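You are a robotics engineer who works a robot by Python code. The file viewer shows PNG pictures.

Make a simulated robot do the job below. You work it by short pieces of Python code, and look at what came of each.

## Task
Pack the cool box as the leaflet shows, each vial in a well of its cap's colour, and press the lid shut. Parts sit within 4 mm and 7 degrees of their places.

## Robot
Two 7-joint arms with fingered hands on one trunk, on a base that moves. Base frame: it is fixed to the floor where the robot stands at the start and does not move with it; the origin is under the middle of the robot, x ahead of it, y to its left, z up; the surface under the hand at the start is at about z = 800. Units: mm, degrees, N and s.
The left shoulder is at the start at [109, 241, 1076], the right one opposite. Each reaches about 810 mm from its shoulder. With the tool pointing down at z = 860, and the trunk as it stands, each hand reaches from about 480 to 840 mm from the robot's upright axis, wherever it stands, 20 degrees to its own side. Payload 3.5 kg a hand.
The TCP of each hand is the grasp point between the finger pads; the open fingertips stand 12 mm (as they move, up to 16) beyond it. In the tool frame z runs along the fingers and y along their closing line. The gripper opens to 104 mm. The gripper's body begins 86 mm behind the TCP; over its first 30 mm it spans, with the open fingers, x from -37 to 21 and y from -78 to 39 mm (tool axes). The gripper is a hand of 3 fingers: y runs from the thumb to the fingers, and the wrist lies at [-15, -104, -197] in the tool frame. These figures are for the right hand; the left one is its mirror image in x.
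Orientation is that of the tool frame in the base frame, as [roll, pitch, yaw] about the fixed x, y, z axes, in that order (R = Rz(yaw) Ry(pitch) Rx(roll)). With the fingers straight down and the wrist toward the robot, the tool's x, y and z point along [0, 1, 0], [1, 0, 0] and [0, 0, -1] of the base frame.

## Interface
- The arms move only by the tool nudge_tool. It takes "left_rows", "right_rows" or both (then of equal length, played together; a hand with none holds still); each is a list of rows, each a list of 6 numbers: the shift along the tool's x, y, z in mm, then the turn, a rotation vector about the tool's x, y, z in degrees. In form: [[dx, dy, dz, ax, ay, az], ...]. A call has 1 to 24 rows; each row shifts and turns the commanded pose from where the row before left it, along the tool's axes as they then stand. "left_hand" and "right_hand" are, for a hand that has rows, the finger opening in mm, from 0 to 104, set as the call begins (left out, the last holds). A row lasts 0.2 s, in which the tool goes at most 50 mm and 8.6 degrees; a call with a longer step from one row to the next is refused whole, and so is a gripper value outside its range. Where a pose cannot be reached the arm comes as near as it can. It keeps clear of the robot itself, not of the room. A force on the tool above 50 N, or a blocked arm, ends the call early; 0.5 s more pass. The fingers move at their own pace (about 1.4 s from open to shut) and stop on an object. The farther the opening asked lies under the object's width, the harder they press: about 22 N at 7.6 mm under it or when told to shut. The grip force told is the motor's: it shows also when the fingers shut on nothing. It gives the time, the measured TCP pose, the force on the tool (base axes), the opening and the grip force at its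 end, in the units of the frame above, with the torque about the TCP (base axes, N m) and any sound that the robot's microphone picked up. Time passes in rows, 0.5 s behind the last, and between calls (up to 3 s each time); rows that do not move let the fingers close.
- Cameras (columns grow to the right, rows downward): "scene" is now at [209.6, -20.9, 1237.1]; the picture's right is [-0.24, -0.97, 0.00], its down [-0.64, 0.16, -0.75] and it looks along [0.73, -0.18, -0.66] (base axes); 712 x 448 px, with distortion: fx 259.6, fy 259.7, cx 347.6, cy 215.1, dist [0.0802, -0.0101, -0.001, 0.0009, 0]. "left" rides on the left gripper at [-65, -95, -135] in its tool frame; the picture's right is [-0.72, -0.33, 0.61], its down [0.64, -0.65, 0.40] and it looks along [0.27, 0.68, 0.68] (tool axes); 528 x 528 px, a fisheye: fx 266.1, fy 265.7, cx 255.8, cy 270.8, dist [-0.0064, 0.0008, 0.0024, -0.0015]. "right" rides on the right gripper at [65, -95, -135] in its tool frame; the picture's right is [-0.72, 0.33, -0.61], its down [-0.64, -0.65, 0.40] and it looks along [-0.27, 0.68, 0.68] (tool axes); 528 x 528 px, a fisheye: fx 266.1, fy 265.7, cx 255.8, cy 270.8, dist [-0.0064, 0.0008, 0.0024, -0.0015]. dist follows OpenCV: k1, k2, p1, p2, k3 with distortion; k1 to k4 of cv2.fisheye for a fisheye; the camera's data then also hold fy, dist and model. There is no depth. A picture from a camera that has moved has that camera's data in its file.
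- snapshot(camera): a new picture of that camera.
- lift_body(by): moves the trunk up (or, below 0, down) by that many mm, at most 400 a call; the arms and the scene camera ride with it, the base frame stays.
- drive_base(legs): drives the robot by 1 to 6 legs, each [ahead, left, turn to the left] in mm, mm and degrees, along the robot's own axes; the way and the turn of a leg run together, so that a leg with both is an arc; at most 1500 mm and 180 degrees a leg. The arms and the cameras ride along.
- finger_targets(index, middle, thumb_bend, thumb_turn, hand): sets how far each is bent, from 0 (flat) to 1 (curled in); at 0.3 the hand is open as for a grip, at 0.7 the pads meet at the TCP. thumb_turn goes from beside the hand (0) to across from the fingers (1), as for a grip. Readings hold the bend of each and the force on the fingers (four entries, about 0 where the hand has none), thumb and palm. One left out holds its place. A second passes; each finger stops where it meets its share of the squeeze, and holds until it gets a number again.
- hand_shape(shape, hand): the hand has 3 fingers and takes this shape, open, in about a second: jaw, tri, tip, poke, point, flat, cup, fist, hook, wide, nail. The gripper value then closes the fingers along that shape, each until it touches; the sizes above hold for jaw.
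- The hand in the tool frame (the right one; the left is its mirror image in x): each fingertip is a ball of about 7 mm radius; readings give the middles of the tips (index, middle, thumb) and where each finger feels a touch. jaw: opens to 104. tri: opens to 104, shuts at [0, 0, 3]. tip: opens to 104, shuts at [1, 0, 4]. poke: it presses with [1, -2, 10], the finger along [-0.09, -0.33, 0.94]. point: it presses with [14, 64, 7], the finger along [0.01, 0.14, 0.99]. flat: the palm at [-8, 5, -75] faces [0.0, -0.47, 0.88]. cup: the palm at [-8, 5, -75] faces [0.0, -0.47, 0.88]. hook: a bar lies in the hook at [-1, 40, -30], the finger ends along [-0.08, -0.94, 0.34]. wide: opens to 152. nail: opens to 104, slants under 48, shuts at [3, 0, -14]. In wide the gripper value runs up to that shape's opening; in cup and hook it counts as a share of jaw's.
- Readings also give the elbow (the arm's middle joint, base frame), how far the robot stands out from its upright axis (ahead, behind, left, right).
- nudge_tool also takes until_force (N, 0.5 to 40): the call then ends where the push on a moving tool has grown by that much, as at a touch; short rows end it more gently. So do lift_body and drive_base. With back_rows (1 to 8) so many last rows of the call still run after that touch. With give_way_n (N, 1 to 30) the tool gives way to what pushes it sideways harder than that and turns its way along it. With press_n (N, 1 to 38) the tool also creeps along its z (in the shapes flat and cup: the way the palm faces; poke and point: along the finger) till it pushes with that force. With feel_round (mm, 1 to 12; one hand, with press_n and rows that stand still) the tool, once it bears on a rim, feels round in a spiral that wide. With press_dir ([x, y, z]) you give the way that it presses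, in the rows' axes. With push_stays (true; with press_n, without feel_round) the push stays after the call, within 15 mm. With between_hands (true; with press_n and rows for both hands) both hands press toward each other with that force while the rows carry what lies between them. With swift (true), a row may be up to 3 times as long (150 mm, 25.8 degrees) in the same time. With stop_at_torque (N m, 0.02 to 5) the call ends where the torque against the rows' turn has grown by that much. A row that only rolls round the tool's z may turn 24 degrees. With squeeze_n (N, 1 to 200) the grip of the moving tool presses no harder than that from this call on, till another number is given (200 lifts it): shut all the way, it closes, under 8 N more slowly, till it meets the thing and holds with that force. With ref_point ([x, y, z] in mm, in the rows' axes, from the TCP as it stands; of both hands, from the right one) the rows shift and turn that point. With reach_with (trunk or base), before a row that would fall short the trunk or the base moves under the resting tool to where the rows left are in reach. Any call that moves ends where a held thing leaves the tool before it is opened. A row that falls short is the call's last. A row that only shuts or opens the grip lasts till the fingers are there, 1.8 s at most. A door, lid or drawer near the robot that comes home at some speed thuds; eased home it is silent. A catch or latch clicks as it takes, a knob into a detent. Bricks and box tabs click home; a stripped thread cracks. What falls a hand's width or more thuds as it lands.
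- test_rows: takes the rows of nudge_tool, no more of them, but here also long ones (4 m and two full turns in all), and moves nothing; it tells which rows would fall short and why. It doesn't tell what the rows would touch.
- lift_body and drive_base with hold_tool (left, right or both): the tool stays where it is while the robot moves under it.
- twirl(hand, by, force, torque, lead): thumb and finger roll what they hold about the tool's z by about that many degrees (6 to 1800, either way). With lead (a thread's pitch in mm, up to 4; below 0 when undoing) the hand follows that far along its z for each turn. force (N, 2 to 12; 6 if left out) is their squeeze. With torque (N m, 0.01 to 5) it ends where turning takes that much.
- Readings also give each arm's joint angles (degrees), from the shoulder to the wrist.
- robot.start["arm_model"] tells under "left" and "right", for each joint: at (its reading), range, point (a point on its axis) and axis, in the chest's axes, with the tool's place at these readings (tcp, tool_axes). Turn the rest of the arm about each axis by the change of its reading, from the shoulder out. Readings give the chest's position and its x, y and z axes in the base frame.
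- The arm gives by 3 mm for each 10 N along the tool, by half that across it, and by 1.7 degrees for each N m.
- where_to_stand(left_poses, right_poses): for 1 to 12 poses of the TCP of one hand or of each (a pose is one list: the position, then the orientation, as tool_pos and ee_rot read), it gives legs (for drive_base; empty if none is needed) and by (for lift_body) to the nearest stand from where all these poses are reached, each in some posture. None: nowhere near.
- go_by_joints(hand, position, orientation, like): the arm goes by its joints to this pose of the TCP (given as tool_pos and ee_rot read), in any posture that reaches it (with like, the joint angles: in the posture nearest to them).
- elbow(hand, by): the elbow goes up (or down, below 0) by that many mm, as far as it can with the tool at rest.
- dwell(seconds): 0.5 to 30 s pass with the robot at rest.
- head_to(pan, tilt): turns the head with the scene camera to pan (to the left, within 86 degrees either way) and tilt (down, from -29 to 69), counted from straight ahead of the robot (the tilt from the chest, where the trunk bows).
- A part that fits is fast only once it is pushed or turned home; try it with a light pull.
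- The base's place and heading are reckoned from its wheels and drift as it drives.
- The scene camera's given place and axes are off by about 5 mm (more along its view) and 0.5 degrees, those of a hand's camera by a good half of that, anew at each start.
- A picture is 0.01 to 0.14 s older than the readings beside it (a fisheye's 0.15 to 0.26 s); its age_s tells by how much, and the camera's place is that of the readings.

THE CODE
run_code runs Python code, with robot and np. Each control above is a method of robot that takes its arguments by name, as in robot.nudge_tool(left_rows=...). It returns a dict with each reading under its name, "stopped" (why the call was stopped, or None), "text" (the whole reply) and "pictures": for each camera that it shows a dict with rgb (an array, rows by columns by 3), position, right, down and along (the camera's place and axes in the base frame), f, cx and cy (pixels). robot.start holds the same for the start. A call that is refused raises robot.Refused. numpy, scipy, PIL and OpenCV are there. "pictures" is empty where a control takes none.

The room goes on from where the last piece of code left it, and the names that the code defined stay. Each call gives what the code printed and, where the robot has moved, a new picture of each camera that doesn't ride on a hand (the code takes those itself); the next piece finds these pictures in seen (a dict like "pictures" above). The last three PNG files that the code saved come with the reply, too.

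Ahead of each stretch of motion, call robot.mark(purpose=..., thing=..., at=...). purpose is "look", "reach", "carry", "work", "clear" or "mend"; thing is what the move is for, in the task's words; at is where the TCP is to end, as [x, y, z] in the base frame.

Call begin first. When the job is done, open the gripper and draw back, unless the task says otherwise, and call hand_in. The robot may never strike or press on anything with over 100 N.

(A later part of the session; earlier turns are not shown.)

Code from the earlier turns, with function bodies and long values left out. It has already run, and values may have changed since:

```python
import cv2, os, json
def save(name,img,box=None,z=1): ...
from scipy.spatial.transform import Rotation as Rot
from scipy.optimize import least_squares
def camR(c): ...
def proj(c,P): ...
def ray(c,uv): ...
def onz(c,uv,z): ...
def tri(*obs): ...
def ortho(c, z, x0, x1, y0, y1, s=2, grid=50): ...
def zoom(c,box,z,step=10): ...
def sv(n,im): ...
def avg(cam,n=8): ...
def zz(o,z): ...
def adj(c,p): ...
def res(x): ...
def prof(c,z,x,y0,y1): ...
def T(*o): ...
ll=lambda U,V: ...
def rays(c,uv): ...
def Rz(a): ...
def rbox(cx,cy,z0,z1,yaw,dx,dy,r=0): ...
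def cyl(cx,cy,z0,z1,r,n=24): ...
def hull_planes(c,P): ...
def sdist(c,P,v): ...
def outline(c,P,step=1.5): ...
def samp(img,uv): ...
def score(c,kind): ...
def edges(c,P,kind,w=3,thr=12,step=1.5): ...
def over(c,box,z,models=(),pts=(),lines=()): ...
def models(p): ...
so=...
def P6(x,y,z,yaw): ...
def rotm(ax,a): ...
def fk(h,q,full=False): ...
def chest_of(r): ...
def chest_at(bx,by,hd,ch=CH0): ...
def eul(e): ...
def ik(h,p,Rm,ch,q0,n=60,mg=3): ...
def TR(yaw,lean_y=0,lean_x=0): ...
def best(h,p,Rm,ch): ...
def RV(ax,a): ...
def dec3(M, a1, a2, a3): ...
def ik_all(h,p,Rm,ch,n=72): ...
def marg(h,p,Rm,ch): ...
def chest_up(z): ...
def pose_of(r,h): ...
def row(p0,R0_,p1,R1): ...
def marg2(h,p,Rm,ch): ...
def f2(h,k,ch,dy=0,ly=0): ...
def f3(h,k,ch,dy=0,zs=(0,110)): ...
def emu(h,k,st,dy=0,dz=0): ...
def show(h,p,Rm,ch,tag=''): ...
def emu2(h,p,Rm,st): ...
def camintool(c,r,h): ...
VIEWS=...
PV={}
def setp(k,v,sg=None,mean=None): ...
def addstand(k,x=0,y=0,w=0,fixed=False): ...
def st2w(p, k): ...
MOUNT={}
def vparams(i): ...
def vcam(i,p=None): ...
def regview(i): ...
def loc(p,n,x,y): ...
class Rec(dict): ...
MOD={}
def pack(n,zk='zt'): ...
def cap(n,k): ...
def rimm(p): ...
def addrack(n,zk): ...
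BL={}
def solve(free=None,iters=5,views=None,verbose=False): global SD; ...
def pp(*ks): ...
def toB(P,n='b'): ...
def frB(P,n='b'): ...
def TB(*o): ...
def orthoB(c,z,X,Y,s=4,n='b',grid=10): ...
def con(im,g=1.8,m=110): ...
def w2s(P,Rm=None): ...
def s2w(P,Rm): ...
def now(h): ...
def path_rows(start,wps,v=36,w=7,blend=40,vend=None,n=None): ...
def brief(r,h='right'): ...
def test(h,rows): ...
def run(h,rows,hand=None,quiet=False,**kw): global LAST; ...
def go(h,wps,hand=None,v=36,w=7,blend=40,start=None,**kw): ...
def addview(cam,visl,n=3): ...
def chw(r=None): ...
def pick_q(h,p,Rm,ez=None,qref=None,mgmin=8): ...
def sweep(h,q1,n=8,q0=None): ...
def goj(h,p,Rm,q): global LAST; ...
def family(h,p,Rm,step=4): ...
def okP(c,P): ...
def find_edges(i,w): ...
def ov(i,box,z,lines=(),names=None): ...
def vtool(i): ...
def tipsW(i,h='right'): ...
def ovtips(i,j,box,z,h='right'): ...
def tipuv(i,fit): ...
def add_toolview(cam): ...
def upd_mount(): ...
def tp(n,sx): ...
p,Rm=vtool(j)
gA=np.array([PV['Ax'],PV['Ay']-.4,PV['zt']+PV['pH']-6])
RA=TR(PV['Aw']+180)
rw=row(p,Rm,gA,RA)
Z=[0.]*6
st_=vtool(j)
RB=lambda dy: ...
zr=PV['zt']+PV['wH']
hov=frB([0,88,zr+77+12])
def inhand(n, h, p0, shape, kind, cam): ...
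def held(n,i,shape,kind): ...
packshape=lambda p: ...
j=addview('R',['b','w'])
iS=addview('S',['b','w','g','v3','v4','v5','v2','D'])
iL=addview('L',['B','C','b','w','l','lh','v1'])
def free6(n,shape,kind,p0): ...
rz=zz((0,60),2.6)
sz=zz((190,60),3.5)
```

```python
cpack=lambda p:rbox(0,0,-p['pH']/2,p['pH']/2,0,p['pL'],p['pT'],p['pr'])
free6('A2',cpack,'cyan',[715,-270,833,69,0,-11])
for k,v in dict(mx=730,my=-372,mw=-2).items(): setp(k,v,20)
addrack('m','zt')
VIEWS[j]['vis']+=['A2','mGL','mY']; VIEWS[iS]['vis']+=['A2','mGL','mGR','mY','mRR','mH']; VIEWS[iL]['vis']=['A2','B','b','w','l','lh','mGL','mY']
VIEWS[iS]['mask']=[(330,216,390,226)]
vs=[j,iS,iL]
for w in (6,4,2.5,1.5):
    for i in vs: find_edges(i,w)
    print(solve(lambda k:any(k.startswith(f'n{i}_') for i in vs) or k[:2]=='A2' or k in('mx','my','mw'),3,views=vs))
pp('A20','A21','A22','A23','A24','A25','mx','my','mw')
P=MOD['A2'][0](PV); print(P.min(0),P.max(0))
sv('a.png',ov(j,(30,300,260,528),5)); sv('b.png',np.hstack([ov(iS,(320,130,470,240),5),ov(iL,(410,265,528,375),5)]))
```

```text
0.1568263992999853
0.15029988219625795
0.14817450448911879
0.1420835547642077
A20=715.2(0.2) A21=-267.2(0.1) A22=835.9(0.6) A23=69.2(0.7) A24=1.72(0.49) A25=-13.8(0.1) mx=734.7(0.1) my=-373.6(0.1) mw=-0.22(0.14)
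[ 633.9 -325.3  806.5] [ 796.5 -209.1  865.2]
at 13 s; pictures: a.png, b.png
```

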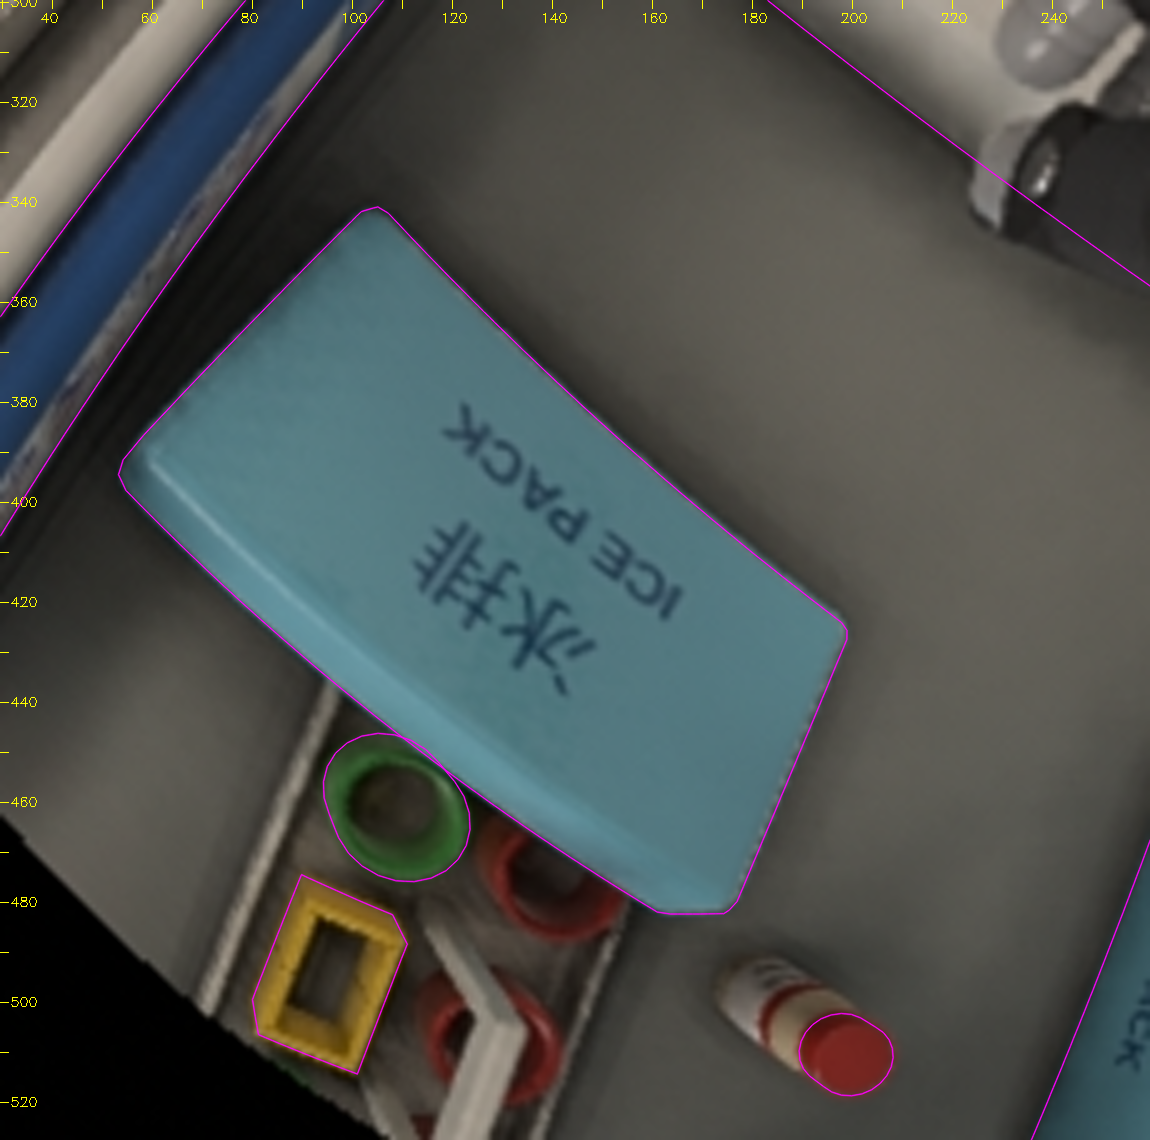

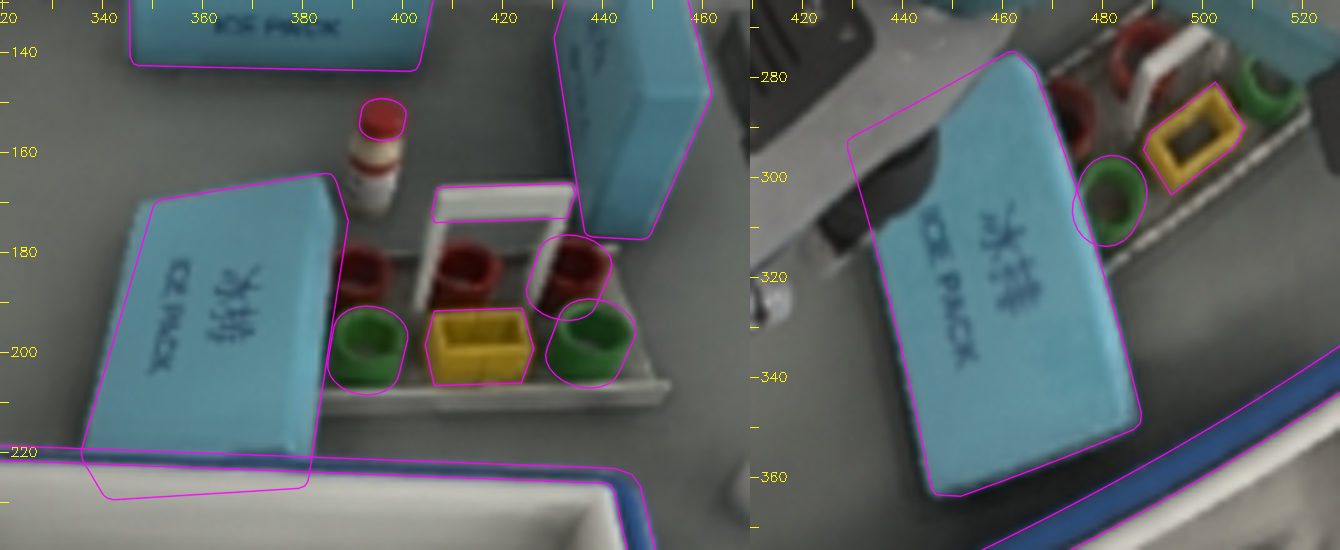

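```python
def lean_pack(p):
    # pivot = centre of rounding of the low edge, (Ex,Ey); Et = angle from flat
    r=p['pr']; P=rbox(0,p['pT']/2-r,-r,p['pH']-r,0,p['pL'],p['pT'],r)
    return P@(Rz(p['Ew'])@Rot.from_euler('x',90-p['Et'],degrees=True).as_matrix()).T+[p['Ex'],p['Ey'],p['zt']+r]
for k,v in dict(Ex=722,Ey=-234,Ew=-13.8,Et=21).items(): setp(k,v,20)
MOD['E']=(lean_pack,'cyan')
for i in vs: VIEWS[i]['vis']=[n if n!='A2' else 'E' for n in VIEWS[i]['vis']]
for w in (7,5,4,2.5,1.5):
    for i in vs: find_edges(i,w)
    print(solve(lambda k:any(k.startswith(f'n{i}_') for i in vs) or k[0]=='E' or k in('mx','my','mw'),4,views=vs))
    pp('Ex','Ey','Ew','Et','mx','my','mw')
P=MOD['E'][0](PV); print(P.min(0),P.max(0))
sv('a.png',ov(j,(30,300,260,528),5)); sv('b.png',np.hstack([ov(iS,(320,130,470,240),5),ov(iL,(410,265,528,375),5)]))
```

```text
0.1667693244609334
Ex=722.4(0.2) Ey=-235.9(0.3) Ew=-12.7(0.2) Et=21.0(0.6) mx=734.7(0.1) my=-373.6(0.1) mw=-0.16(0.15)
0.15834038960545355
Ex=722.6(0.2) Ey=-236.7(0.3) Ew=-13.3(0.2) Et=21.7(0.6) mx=734.7(0.1) my=-373.6(0.1) mw=-0.19(0.15)
0.15121575795167025
Ex=722.7(0.2) Ey=-236.9(0.3) Ew=-13.5(0.2) Et=21.9(0.6) mx=734.7(0.1) my=-373.6(0.1) mw=-0.14(0.15)
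0.149312179559999
Ex=722.7(0.2) Ey=-236.9(0.3) Ew=-13.6(0.2) Et=21.7(0.6) mx=734.7(0.1) my=-373.6(0.1) mw=-0.16(0.14)
0.14080938181410518
Ex=722.8(0.2) Ey=-237.0(0.2) Ew=-13.7(0.2) Et=21.9(0.5) mx=734.7(0.1) my=-373.6(0.1) mw=-0.19(0.14)
[ 634.2 -324.5  805.2] [ 797.  -208.7  860.9]
at 13 s; pictures: a.png, b.png
```

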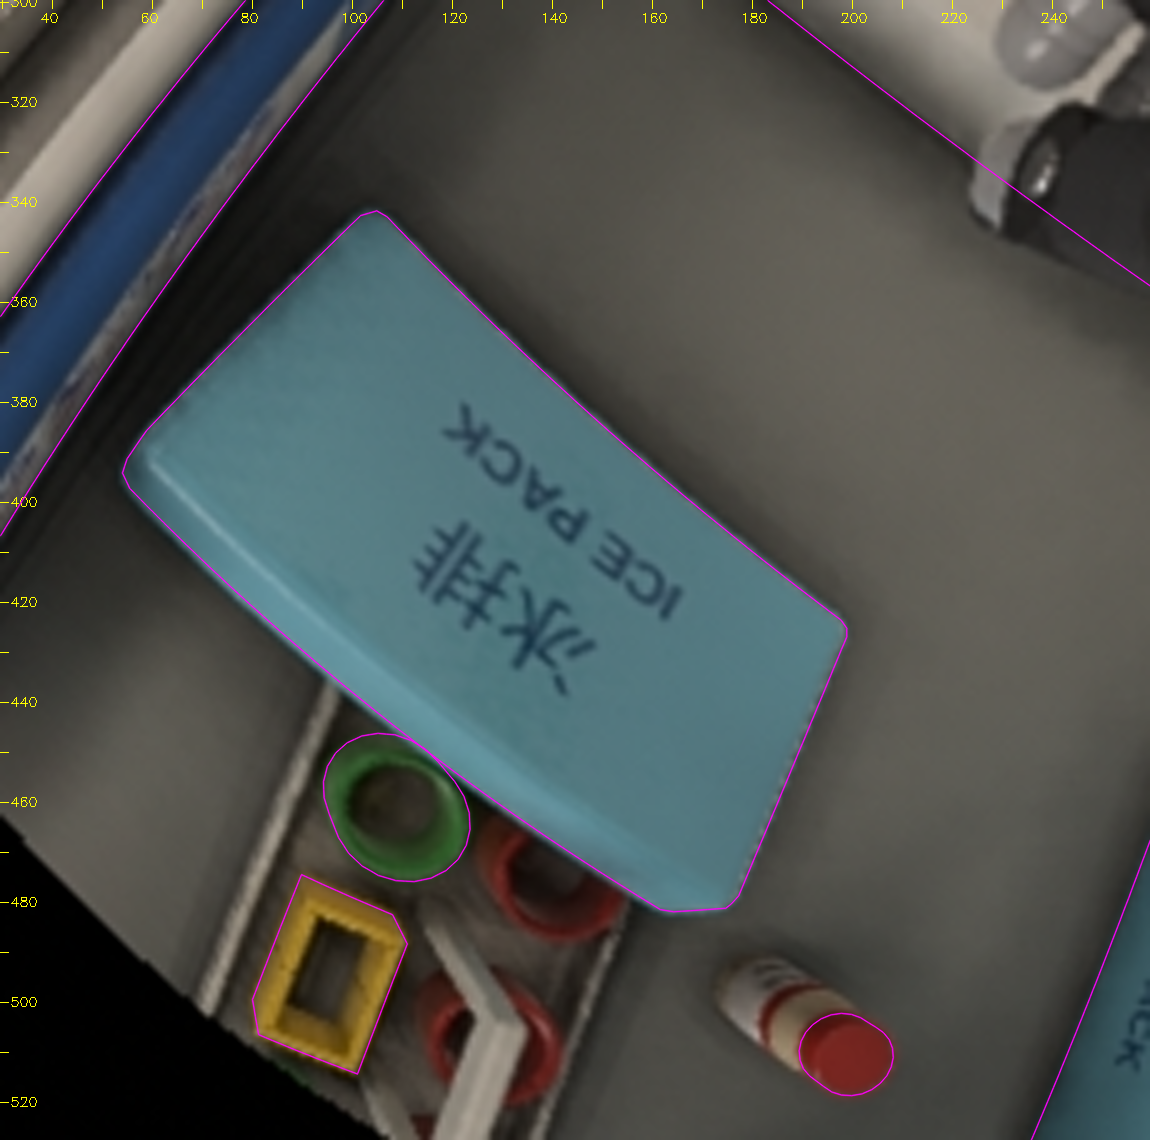

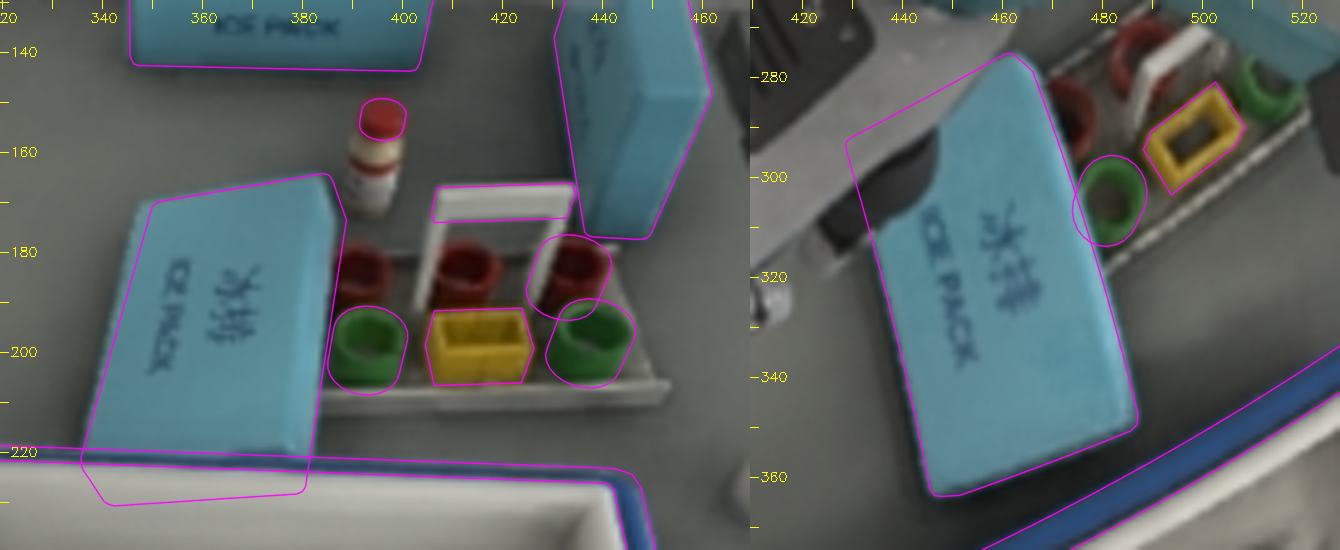

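```python
oR,oS=VIEWS[j]['c'],VIEWS[iS]['c']
nR,nS=avg('right',4),avg('scene',4)
print(np.array(oR['position']),np.array(nR['position']),np.array(oS['position']),np.array(nS['position']))
VIEWS[j]['c']=nR; VIEWS[iS]['c']=nS; upd_mount()
for w in (5,4,2.5,1.5):
    for i in vs: find_edges(i,w)
    print(solve(lambda k:any(k.startswith(f'n{i}_') for i in vs) or k[0]=='E' or k in('mx','my','mw'),4,views=vs))
pp('Ex','Ey','Ew','Et','mx','my','mw')
sv('a.png',np.hstack([ov(j,(30,300,260,528),3.5),zoom(oR,(30,300,260,528),3.5)])); sv('b.png',np.hstack([ov(iS,(320,130,470,240),5),ov(iL,(410,265,528,375),5)]))
```

```text
[ 643.8 -281.3 1134.1] [ 643.8 -281.3 1134.1] [ 365.4 -219.1 1225. ] [ 365.4 -219.1 1225. ]
0.15836625453592132
0.15153105932793376
0.1509344964169492
0.14328367154095523
Ex=722.8(0.2) Ey=-237.0(0.2) Ew=-13.7(0.2) Et=22.0(0.6) mx=734.7(0.1) my=-373.6(0.1) mw=-0.19(0.14)
at 13 s; pictures: a.png, b.png
```

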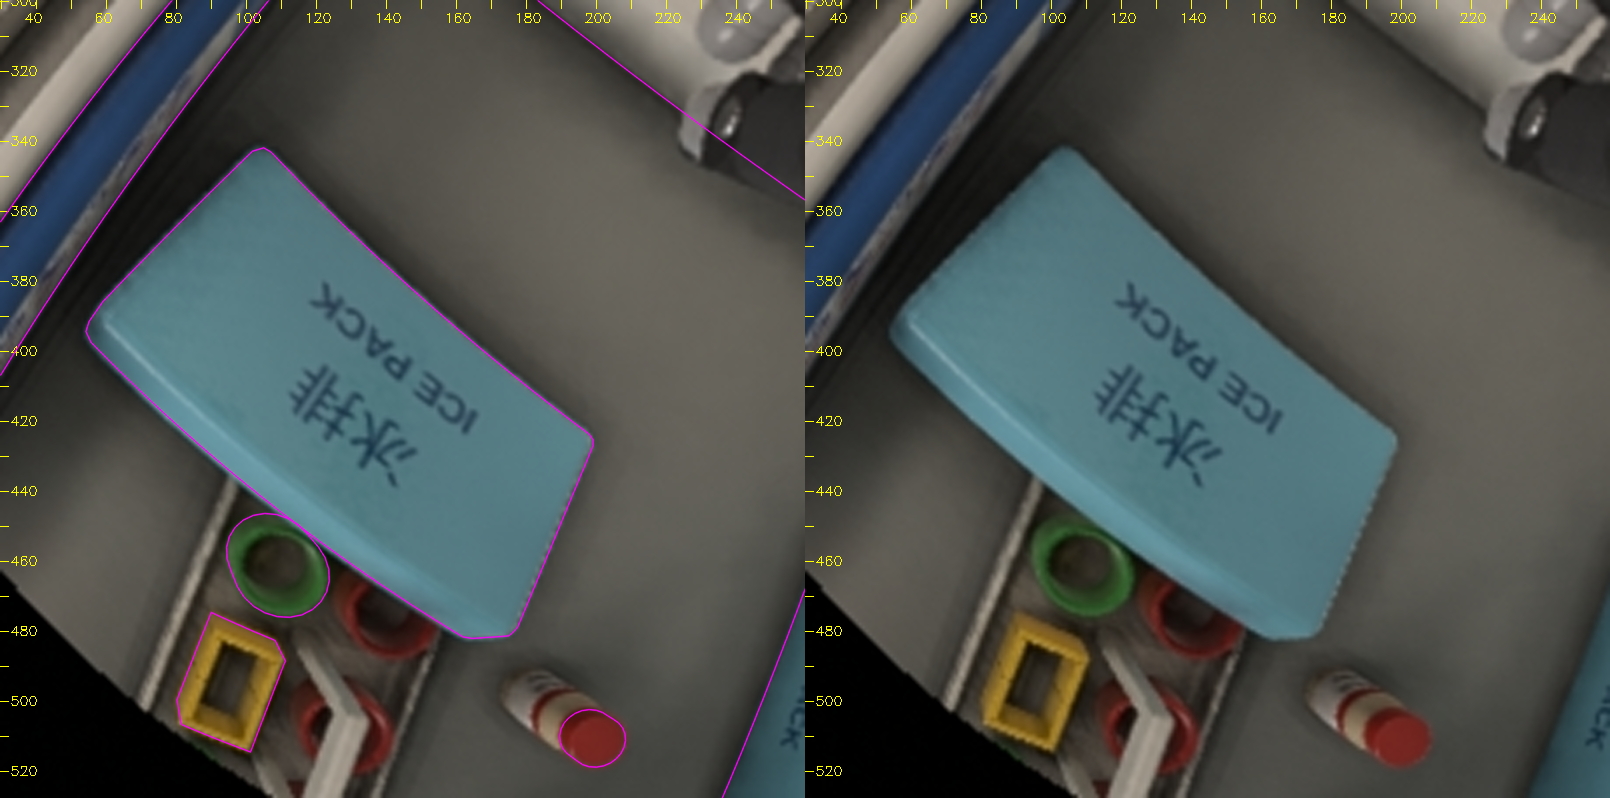

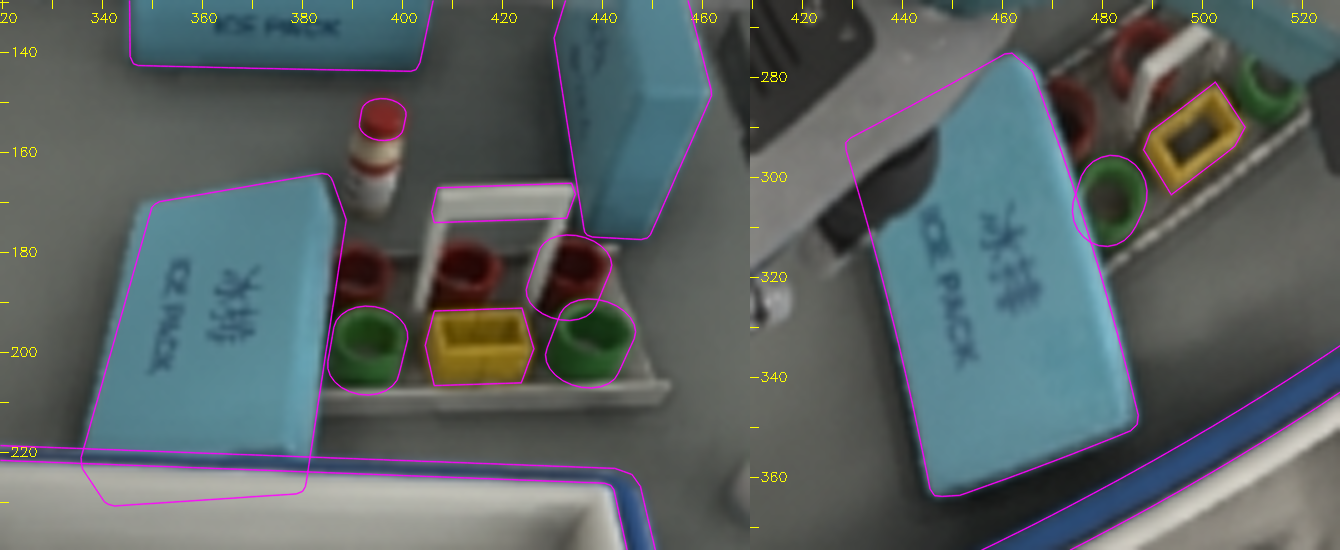

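```python
from skimage import measure
def contour(i,kind,thr,seed):
    sc=score(VIEWS[i]['c'],kind); cs_=measure.find_contours(sc,thr); out=[]
    for c in cs_:
        if len(c)>40 and cv2.pointPolygonTest(c[:,::-1].astype(np.float32),seed,False)>0: out.append(c[:,::-1])
    return max(out,key=len)
cR=contour(j,'cyan',26,(130.,410.)); cS=contour(iS,'cyan',26,(360.,195.)); cL=contour(iL,'cyan',28,(460.,330.))
cS=cS[(cS[:,1]<215)&(cS[:,1]>160)&(cS[:,0]<395)&(cS[:,0]>330)]; cL=cL[(cL[:,1]>314)|((cL[:,0]>461)&(cL[:,1]>272))]
cams3=[vcam(i) for i in vs]; rr=[rays(c,e) for c,e in zip(cams3,(cR,cS,cL))]
def f6(x):
    P=MOD['A2'][0]({**PV,**{f'A2{a}':x[a] for a in range(6)}}); return np.concatenate([sdist(c,P,v) for c,v in zip(cams3,rr)])
for x0 in ([715,-267,833,68,0,-13],[715,-267,840,60,6,-13],[715,-267,833,75,-5,-13]):
    so=least_squares(f6,x0); print(so.x,np.sqrt(np.mean(so.fun**2)))
for a in range(6): PV[f'A2{a}']=so.x[a]
P=MOD['A2'][0](PV); print(P.min(0),P.max(0))
sv('a.png',ov(j,(30,300,260,528),5,names=['A2'])); sv('b.png',np.hstack([ov(iS,(320,130,470,240),5,names=['A2']),ov(iL,(410,265,528,375),5,names=['A2'])]))
```

```text
Traceback (most recent call last):
  File "code33", line 2, in <module>
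    from skimage import measure
ModuleNotFoundError: No module named 'skimage'
at 13 s; pictures: none, as the robot has not moved
```

```python
def contour(i,kind,thr,seed,z=4):
    sc=cv2.resize(score(VIEWS[i]['c'],kind),None,fx=z,fy=z,interpolation=cv2.INTER_CUBIC)
    cs_,_=cv2.findContours((sc>thr).astype(np.uint8),cv2.RETR_EXTERNAL,cv2.CHAIN_APPROX_NONE)
    for c in cs_:
        if cv2.pointPolygonTest(c,(seed[0]*z,seed[1]*z),False)>0: return (c[::6,0]+.5)/z-.5
cR=contour(j,'cyan',20,(130.,410.)); cS=contour(iS,'cyan',24,(360.,195.)); cL=contour(iL,'cyan',26,(460.,330.))
cS=cS[(cS[:,1]<215)&(cS[:,1]>160)&(cS[:,0]<395)&(cS[:,0]>330)]; cL=cL[((cL[:,1]>314)|((cL[:,0]>461)&(cL[:,1]>272)))&(cL[:,0]<489)&(cL[:,1]<366)]
cams3=[vcam(i) for i in vs]; rr=[rays(c,e) for c,e in zip(cams3,(cR,cS,cL))]; print([len(r) for r in rr])
def f6(x):
    P=MOD['A2'][0]({**PV,**{f'A2{a}':x[a] for a in range(6)}}); return np.concatenate([sdist(c,P,v) for c,v in zip(cams3,rr)])
for x0 in ([715,-267,833,68,0,-13],[715,-267,840,60,6,-13],[715,-267,833,75,-5,-13]):
    so=least_squares(f6,x0,loss='soft_l1'); print(so.x,np.sqrt(np.mean(so.fun**2)))
for a in range(6): PV[f'A2{a}']=so.x[a]
P=MOD['A2'][0](PV); print(P.min(0),P.max(0))
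sv('a.png',ov(j,(30,300,260,528),5,names=['A2'])); sv('b.png',np.hstack([ov(iS,(320,130,470,240),5,names=['A2']),ov(iL,(410,265,528,375),5,names=['A2'])]))
```

```text
[229, 87, 111]
[ 715.7 -267.3  833.4   69.7    1.1  -13.4] 0.708188810398804
[ 715.7 -267.3  833.4   69.7    1.1  -13.4] 0.7081888645826818
[ 715.7 -267.3  833.4   69.7    1.1  -13.4] 0.7081888954028148
[ 634.4 -325.   805.1] [ 796.9 -209.5  861.7]
at 13 s; pictures: a.png, b.png
```

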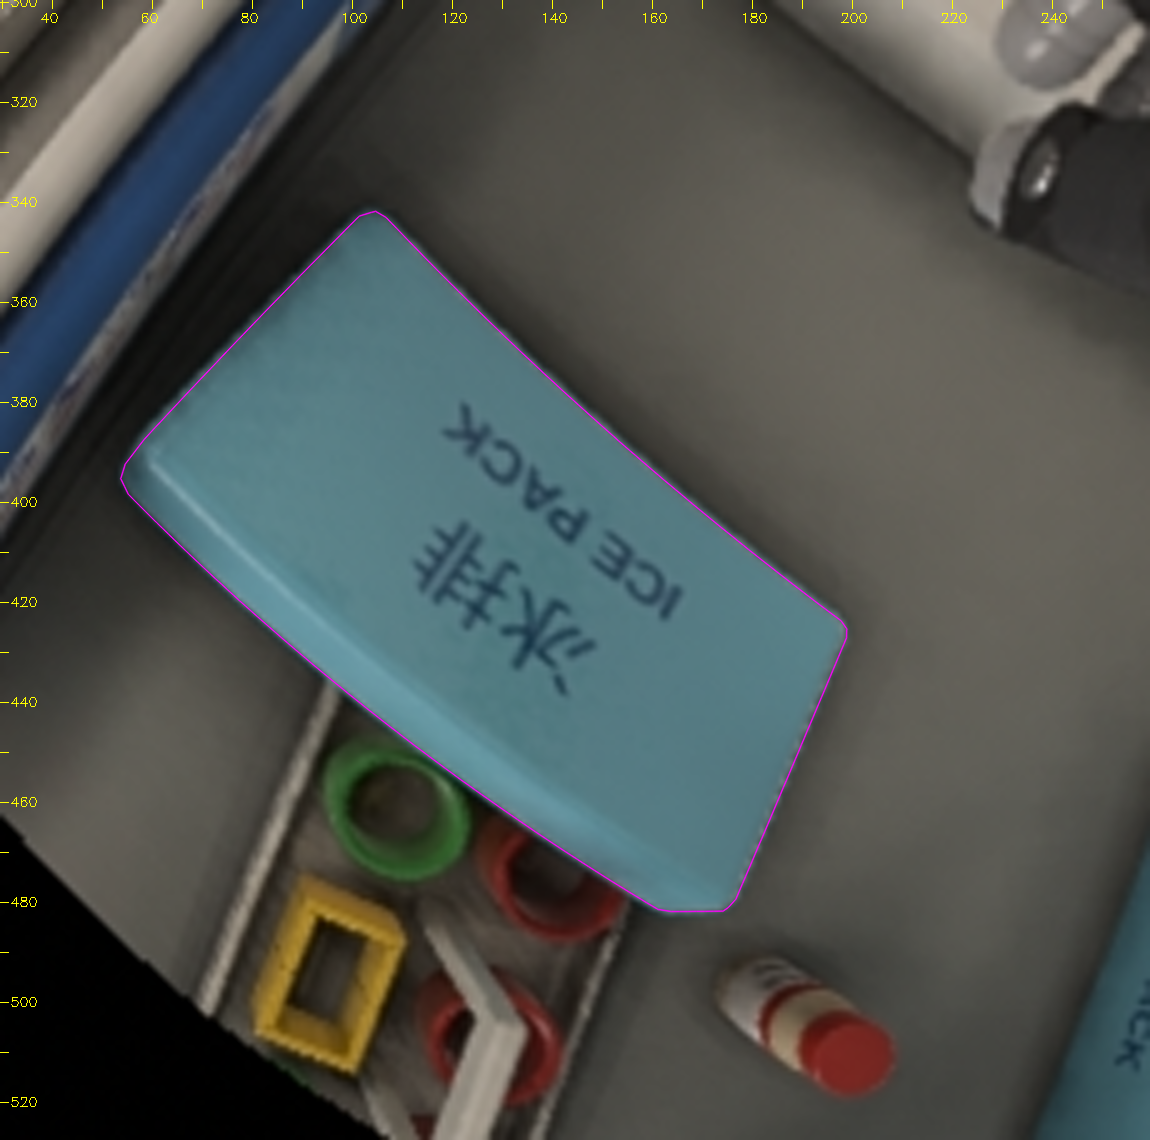

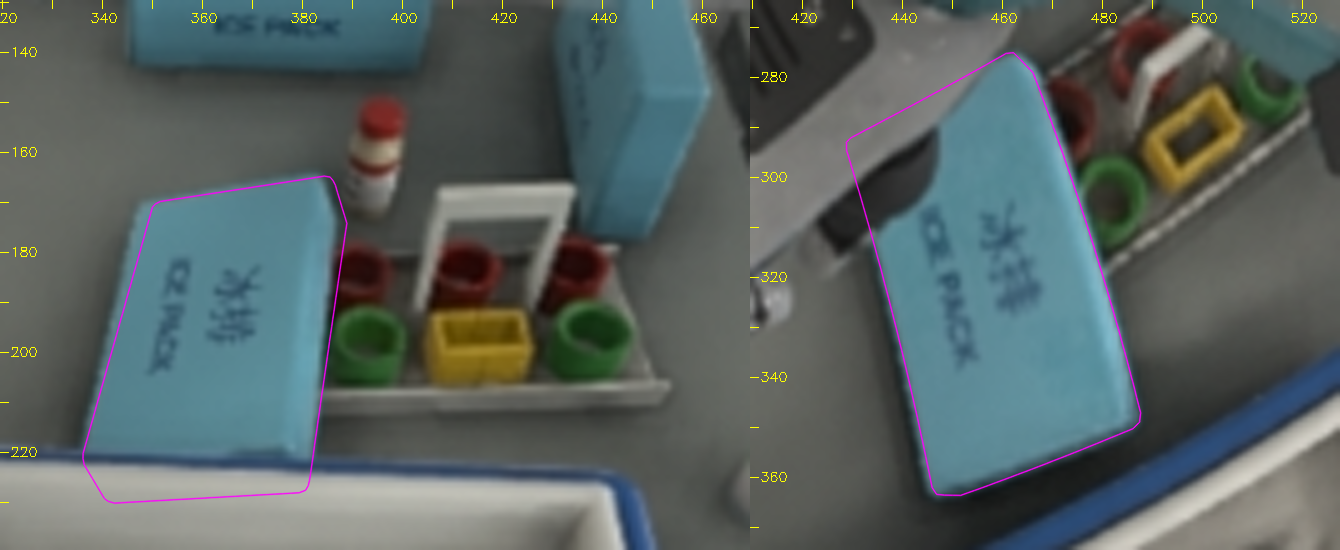

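```python
def f7(x,sel,free=False):
    d={**PV,**{f'A2{a}':x[a] for a in range(6)}}
    if free: d.update(pL=x[6],pT=x[7],pH=x[8])
    P=MOD['A2'][0](d); return np.concatenate([sdist(cams3[k],P,rr[k]) for k in sel])
for sel in ([0],[1,2],[0,1],[0,2]):
    so=least_squares(lambda x:f7(x,sel),[715,-267,833,68,0,-13],loss='soft_l1'); print(sel,so.x,np.sqrt(np.mean(so.fun**2)))
so=least_squares(lambda x:f7(x,[0,1,2],True),[715,-267,833,68,0,-13,148,30,83],loss='soft_l1'); print(so.x,np.sqrt(np.mean(so.fun**2)))
for i in vs: print(VIEWS[i]['cam'],[round(float(PV[f'n{i}_{a}']),2) for a in range(6)],{n:(len(v[0]),round(float(np.median(np.abs(sdist(vcam(i),MOD[n][0](PV),v[1])))),2)) for (ii,n),v in BL.items() if ii==i})
sv('a.png',np.hstack([ortho(c,848,620,830,-360,-180,3,grid=20) for c in cams3]))
```

```text
[0] [ 715.6 -267.4  832.6   70.2    1.2  -13.4] 0.3613721815245833
[1, 2] [ 716.2 -266.4  838.4   69.8    4.4  -13.1] 0.7318861205048773
[0, 1] [ 715.6 -267.2  832.9   70.     0.9  -13.3] 0.7401273248636626
[0, 2] [ 715.7 -267.5  833.    69.9    1.3  -13.6] 0.432433074870988
[ 714.9 -266.8  835.9   67.5   -0.6  -13.4  146.2   27.5   84.5] 0.6218993241164683
R [1.07, 0.3, 0.46, -0.02, 0.12, -0.15] {'b': (136, 0.47), 'w': (228, 0.11), 'B': (133, 0.18), 'v1': (28, 0.1), 'l': (181, 0.28), 'D': (108, 0.26), 'E': (269, 0.37), 'mGL': (35, 0.15), 'mY': (41, 0.18)}
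S [0.5, -0.15, 0.07, 0.03, 0.07, -0.06] {'b': (289, 0.19), 'w': (360, 0.14), 'g': (86, 0.11), 'v3': (28, 0.1), 'v4': (19, 0.18), 'v5': (32, 0.08), 'v2': (27, 0.12), 'D': (128, 0.12), 'B': (127, 0.16), 'C': (90, 0.16), 'v1': (26, 0.15), 'l': (172, 0.18), 'lh': (56, 0.21), 'E': (67, 0.48), 'mGL': (23, 0.19), 'mGR': (29, 0.24), 'mY': (40, 0.17), 'mRR': (14, 0.14), 'mH': (39, 0.2)}
L [0.62, -0.04, 1.29, 0.01, 0.05, 0.0] {'E': (115, 0.54), 'B': (74, 0.16), 'b': (146, 0.17), 'w': (136, 0.19), 'l': (229, 0.18), 'lh': (75, 0.18), 'mGL': (18, 0.19), 'mY': (38, 0.13)}
at 13 s; pictures: a.png
```

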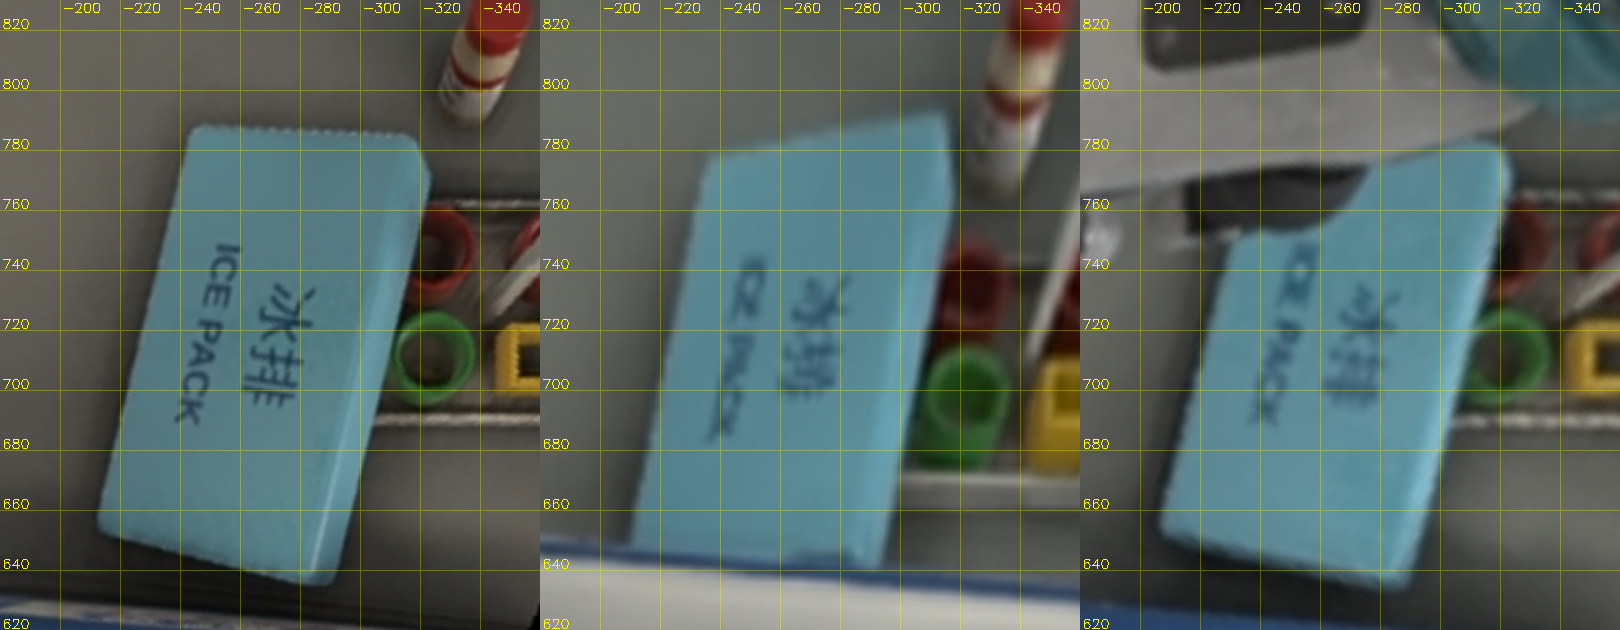

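```python
def Efr(u,v,z): return np.array([PV['Ex'],PV['Ey'],PV['zt']])+Rz(PV['Ew'])@[u,v,z]
def tip_pose(u,v,z,al,tip=(0,33,3.7)):
    Rm=TR(PV['Ew'],lean_x=al); return Efr(u,v,z)-Rm@np.array(tip),Rm
for nm,(p,Rm) in dict(pre=tip_pose(-36,-90,130,30),low=tip_pose(-36,-63.5,15,40),up=tip_pose(-36,-8,68,0),grip=(Efr(0,15,60),TR(PV['Ew'])),lift=(Efr(0,15,175),TR(PV['Ew'])),sF=(frB([60,0,900]),TR(85)),sFup=(frB([60,0,990]),TR(85)),sRf=(frB([0,-93,900]),TR(-5))).items():
    print(nm,p); Q,mg,EE,D=ik_all('right',p,Rm,chw(),n=72); ok=np.where(mg>2)[0]; ok=ok[np.lexsort((EE[ok,2],Q[ok,5]>0))]
    for k in ok[::max(1,len(ok)//7)]: print('   ',np.round(Q[k]),np.round(EE[k]),int(mg[k]))
```

```text
pre [ 672.9 -290.   954.6]
    [ 156.   22. -137.  108.  132.  -69.  168.] [ 525. -515. 1289.] 3
    [ 161.   16. -145.  108.  140.  -63.  162.] [ 507. -490. 1311.] 2
    [114.  36. -83. 108. -78. 106.   7.] [ 595. -563. 1127.] 8
    [119.  36. -89. 108. -75. 102.   6.] [ 590. -564. 1145.] 12
    [124.  36. -95. 108. -73.  98.   5.] [ 585. -565. 1163.] 16
    [ 129.   35. -101.  108.  -70.   94.    3.] [ 579. -563. 1181.] 20
    [ 138.   33. -113.  108.  -64.   87.    0.] [ 566. -557. 1216.] 28
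    [ 146.   29. -123.  108.  -58.   79.   -4.] [ 551. -544. 1248.] 23
    [ 153.   25. -133.  108.  -52.   72.   -9.] [ 534. -526. 1277.] 14
    [ 158.   19. -141.  108.  -44.   66.  -15.] [ 516. -503. 1301.] 6
low [ 678.3 -268.   843.9]
    [  74.   33.  -56.  113. -108.  111.    2.] [ 574. -558.  958.] 4
    [  82.   37.  -67.  113. -103.  103.    5.] [ 582. -572.  994.] 12
    [ 92.  39. -79. 113. -97.  94.   6.] [ 588. -580. 1032.] 20
    [103.  40. -91. 113. -92.  85.   7.] [ 591. -583. 1071.] 29
    [ 113.   39. -104.  113.  -87.   77.    7.] [ 591. -579. 1110.] 30
    [ 118.   38. -110.  113.  -85.   73.    6.] [ 590. -574. 1129.] 30
    [ 123.   36. -116.  113.  -82.   68.    6.] [ 588. -568. 1148.] 30
    [ 131.   32. -126.  113.  -76.   60.    4.] [ 583. -552. 1183.] 20
    [ 138.   27. -136.  113.  -69.   52.    1.] [ 575. -531. 1216.] 11
    [ 144.   21. -144.  113.  -61.   44.   -4.] [ 565. -505. 1243.] 3
up [ 693.8 -204.2  876.6]
    [ 126.  -11. -131.   62.  127. -102.  170.] [ 575. -328. 1170.] 2
    [ 128.  -13. -135.   62.  131. -100.  168.] [ 569. -322. 1177.] 4
    [ 130.  -15. -138.   62.  135.  -98.  166.] [ 563. -315. 1183.] 5
    [ 132.  -17. -142.   62.  139.  -96.  164.] [ 557. -308. 1188.] 4
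    [ 118.   -6. -114.   62.  -68.  111.   -5.] [ 593. -349. 1136.] 3
    [ 120.   -7. -119.   62.  -64.  109.   -6.] [ 589. -344. 1146.] 6
    [ 122.   -8. -123.   62.  -61.  107.   -7.] [ 585. -340. 1154.] 8
    [ 124.  -10. -127.   62.  -57.  104.   -9.] [ 580. -334. 1163.] 10
    [ 126.  -11. -131.   62.  -53.  102.  -10.] [ 575. -328. 1170.] 11
    [ 128.  -13. -135.   62.  -49.  100.  -12.] [ 569. -322. 1177.] 9
    [ 130.  -15. -138.   62.  -45.   98.  -14.] [ 563. -315. 1183.] 8
    [ 132.  -17. -142.   62.  -41.   96.  -16.] [ 557. -308. 1188.] 4
grip [ 726.4 -222.5  864.9]
    [ 115.   -5. -116.   56.  108. -111.  168.] [ 597. -352. 1123.] 3
    [ 119.   -8. -125.   56.  116. -107.  166.] [ 591. -344. 1139.] 5
    [ 123.  -10. -133.   56.  124. -102.  164.] [ 583. -333. 1153.] 8
    [ 126.  -14. -141.   56.  132.  -99.  161.] [ 573. -321. 1164.] 5
    [ 117.   -6. -120.   56.  -68.  109.  -13.] [ 594. -348. 1131.] 6
    [ 121.   -9. -129.   56.  -60.  104.  -15.] [ 587. -339. 1146.] 10
    [ 124.  -12. -137.   56.  -52.  100.  -18.] [ 578. -327. 1159.] 9
lift [ 726.4 -222.5  979.9]
    [ 135.  -12. -133.   51.  131. -113.  156.] [ 559. -331. 1210.] 2
    [ 136.  -13. -138.   51.  135. -111.  154.] [ 554. -326. 1214.] 4
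    [ 138.  -15. -142.   51.  139. -109.  153.] [ 548. -321. 1218.] 5
    [ 135.  -12. -133.   51.  -49.  113.  -24.] [ 559. -331. 1210.] 2
    [ 136.  -13. -138.   51.  -45.  111.  -26.] [ 554. -326. 1214.] 4
    [ 138.  -15. -142.   51.  -41.  109.  -27.] [ 548. -321. 1218.] 5
sF [ 580.6 -255.8  900. ]
    [ 112.   25.  -91.  140.   66. -109.  126.] [ 612. -505. 1114.] 3
    [ 131.   22. -108.  140.   73.  -91.  133.] [ 590. -495. 1202.] 3
    [ 148.   14. -121.  140.   77.  -73.  138.] [ 546. -466. 1276.] 3
    [ 163.    3. -132.  140.   81.  -54.  142.] [ 485. -421. 1327.] 3
    [ 122.   24. -100.  140. -110.  100.  -50.] [ 604. -502. 1159.] 3
    [ 140.   18. -115.  140. -105.   82.  -44.] [ 570. -482. 1241.] 3
    [ 156.    9. -127.  140. -101.   63.  -40.] [ 517. -445. 1305.] 3
sFup [ 580.6 -255.8  990. ]
    [ 125.   26.  -82.  136.   84. -109.  121.] [ 593. -515. 1184.] 6
    [135.  26. -91. 136.  87. -99. 121.] [ 573. -521. 1224.] 8
    [ 145.   26. -100.  136.   90.  -90.  121.] [ 548. -522. 1261.] 8
    [ 155.   23. -109.  136.   93.  -80.  121.] [ 519. -516. 1294.] 8
    [ 164.   20. -116.  136.   97.  -71.  120.] [ 487. -506. 1323.] 6
    [125.  26. -82. 136. -96. 109. -60.] [ 593. -515. 1184.] 6
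    [135.  26. -91. 136. -93.  99. -59.] [ 573. -521. 1224.] 8
    [ 145.   26. -100.  136.  -90.   90.  -59.] [ 548. -522. 1261.] 8
    [ 155.   23. -109.  136.  -87.   80.  -59.] [ 519. -516. 1294.] 8
    [ 164.   20. -116.  136.  -83.   71.  -60.] [ 487. -506. 1323.] 6
sRf [ 512.7 -343.2  900. ]
    [ 119.   22.  -99.  132.  118. -110. -146.] [ 608. -494. 1147.] 4
    [ 132.   19. -111.  132.  122.  -98. -153.] [ 588. -482. 1208.] 12
    [ 145.   13. -121.  132.  127.  -86. -161.] [ 557. -459. 1261.] 11
    [119.  22. -99. 132. -62. 110.  34.] [ 608. -494. 1147.] 4
    [ 132.   19. -111.  132.  -58.   98.   27.] [ 588. -482. 1208.] 12
    [ 145.   13. -121.  132.  -54.   86.   19.] [ 557. -459. 1261.] 12
    [ 156.    5. -130.  132.  -47.   75.   10.] [ 517. -427. 1303.] 12
    [ 165.   -4. -137.  132.  -38.   66.   -1.] [ 471. -389. 1330.] 4
at 13 s; pictures: none, as the robot has not moved
```

```python
def tip_pose(u,v,z,al,dpsi=0,tip=(-2.5,33,3.7),be=0):
    Rm=Rz(PV['Ew'])@Rot.from_euler('xy',[al,be],degrees=True).as_matrix()@TR(dpsi); return Efr(u,v,z)-Rm@np.array(tip),Rm
def bestq(h,p,Rm,neg=True):
    Q,mg,EE,D=ik_all(h,p,Rm,chw(),n=120)
    if not len(Q): return None
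    ok=(Q[:,5]<0) if neg else np.ones(len(Q),bool); k=np.argmax(np.where(ok,mg,-999)); return Q[k],mg[k],EE[k],D
for dpsi in (20,30,40):
    print('dpsi',dpsi)
    for a in ((-36,-90,130,30),(-36,-63.5,15,42),(-36,-50,48,32),(-36,-8,68,15)):
        p,Rm=tip_pose(*a,dpsi); b=bestq('right',p,Rm); print('  ',np.round(p),np.round(b[0]),int(b[1]),np.round(b[2]))
print('left')
for a in ((-36,-90,130,35),(-36,-63.5,15,40),(-36,-50,48,35),(-36,-8,68,30)):
    p,Rm=tip_pose(*a,0,tip=(2.5,33,3.7)); b=bestq('left',p,Rm); print('  ',np.round(p),b and (np.round(b[0]),int(b[1]),np.round(b[2]),int(b[3]),np.round(p+Rm@[15,-104,-197])))
# finger joints from the head camera, shut hand
p,Rm=vtool(j); c=vcam(iS)
def onplane(c,uv,p,Rm,x):
    v=ray(c,uv); o=np.array(c['position']); t=(x-(o-p)@Rm[:,0])/(v@Rm[:,0]); return Rm.T@(o+t*v-p)
print('index',[onplane(c,sz(*u),p,Rm,6) for u in ((362,45),(384,160),(412,213),(437,238))],'thumb',[onplane(c,sz(*u),p,Rm,0) for u in ((505,0),(518,105),(493,195),(478,232))])
```

```text
dpsi 20
   [ 664. -289.  954.] [ 160.   22. -137.  118.  120.  -62.  164.] 7 [ 508. -519. 1304.]
   [ 669. -268.  844.] [  69.   35.  -55.  124.   58. -110.  169.] 3 [ 560. -569.  941.]
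   [ 673. -251.  873.] [ 153.    7. -146.  115.  118.  -43.  170.] 1 [ 532. -439. 1290.]
   [ 684. -205.  885.] [ 145.   -6. -138.   92.  128.  -71.  162.] 9 [ 545. -365. 1255.]
dpsi 30
   [ 658. -289.  953.] [ 160.   24. -135.  123.  110.  -61.  164.] 7 [ 506. -530. 1302.]
   [ 664. -268.  843.] [  70.   38.  -59.  129.   53. -107.  164.] 7 [ 557. -581.  946.]
   [ 668. -251.  872.] [  89.   31.  -72.  121.   66. -111.  170.] 1 [ 599. -540. 1014.]
   [ 679. -206.  884.] [ 146.   -4. -136.   98.  120.  -68.  161.] 11 [ 542. -373. 1262.]
dpsi 40
   [ 653. -291.  952.] [ 162.   25. -136.  129.  102.  -58.  164.] 7 [ 499. -536. 1306.]
   [ 658. -269.  841.] [  73.   42.  -66.  134.   48. -101.  160.] 10 [ 556. -598.  962.]
   [ 662. -252.  870.] [  91.   33.  -76.  126.   62. -108.  165.] 6 [ 597. -551. 1022.]
   [ 673. -207.  883.] [ 147.   -2. -134.  104.  111.  -65.  160.] 11 [ 542. -383. 1267.]
left
   [ 670. -291.  957.] (array([119., -29., -90.,  37., 105., -95., -47.]), -5, array([ 502., -107., 1142.]), 568, array([ 678., -322., 1178.]))
   [ 676. -267.  844.] (array([101., -25., -89.,  45.,  84., -92., -43.]), -2, array([ 517.,  -89., 1066.]), 557, array([ 679., -317., 1062.]))
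   [ 679. -252.  875.] (array([106., -18., -89.,  53.,  93., -90., -43.]), 4, array([ 528.,  -53., 1089.]), 545, array([ 687., -283., 1096.]))
   [ 690. -210.  893.] (array([109.,  -7., -90.,  61., 100., -87., -45.]), 15, array([ 535.,    3., 1105.]), 527, array([ 702., -221., 1115.]))
index [array([  6. ,  25.8, -72.5]), array([  6. ,  24.6, -29.7]), array([ 6. , 16.4, -6.8]), array([6. , 7. , 4.7])] thumb [array([  0. , -26.1, -85.9]), array([  0. , -29.5, -50. ]), array([  0. , -17.7, -12.5]), array([  0. , -10.1,   5.1])]
at 13 s; pictures: none, as the robot has not moved
```

```python
robot.mark(purpose='mend',thing='ice pack',at=[675,-285,830])
LAST=robot.finger_targets(index=0.1,middle=0.1,thumb_bend=0.92,hand='right'); brief(LAST); print(LAST['right_bend'])
j=addview('R',['b','w','B','v1','l','D','E','mGL','mY']); iS=addview('S',['b','w','g','v3','v4','v5','v2','D','B','C','v1','l','lh','E','mGL','mGR','mY','mH'])
VIEWS[iS]['mask']=[(330,216,390,226)]
vs=[j,iS]
for w in (4,2.5,1.5):
    for i in vs: find_edges(i,w)
    print(solve(lambda k:any(k.startswith(f'n{i}_') for i in vs) or k[0]=='E' or k in('mx','my','mw'),4,views=vs))
pp('Ex','Ey','Ew','Et','mx','my','mw')
sv('a.png',ov(j,(30,180,400,528),3.2)); sv('b.png',ov(iS,(230,0,470,240),5))
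```

```text
t 14.2 stop: None | W [ 717.6 -191.3  999.4] [-180.     0.4  175. ] F [-1.0, 0.3, 0.7] T [0.01, 0.01, -0.03] w 17.0 g 0.0
   tips [[7.0, 48.4, 6.3], [-11.3, 51.8, 10.5], [8.3, 27.4, -18.4]] ff [0.0, 0.1, 0.0, 0.0, 0.1, 0.0] q [120.2, 31.5, -90.8, 89.1, 114.6, -62.2, -18.9] elb [598.4, -541.1, 1153.9]
[0.36, 0.34, 1.0, 0.8]
0.15426288381308584
0.14964204765904013
0.14335744788494229
Ex=723.3(0.2) Ey=-233.5(0.2) Ew=-10.8(0.2) Et=19.0(0.6) mx=734.7(0.1) my=-373.4(0.1) mw=-0.14(0.18)
at 14 s; pictures: scene, a.png, b.png
```

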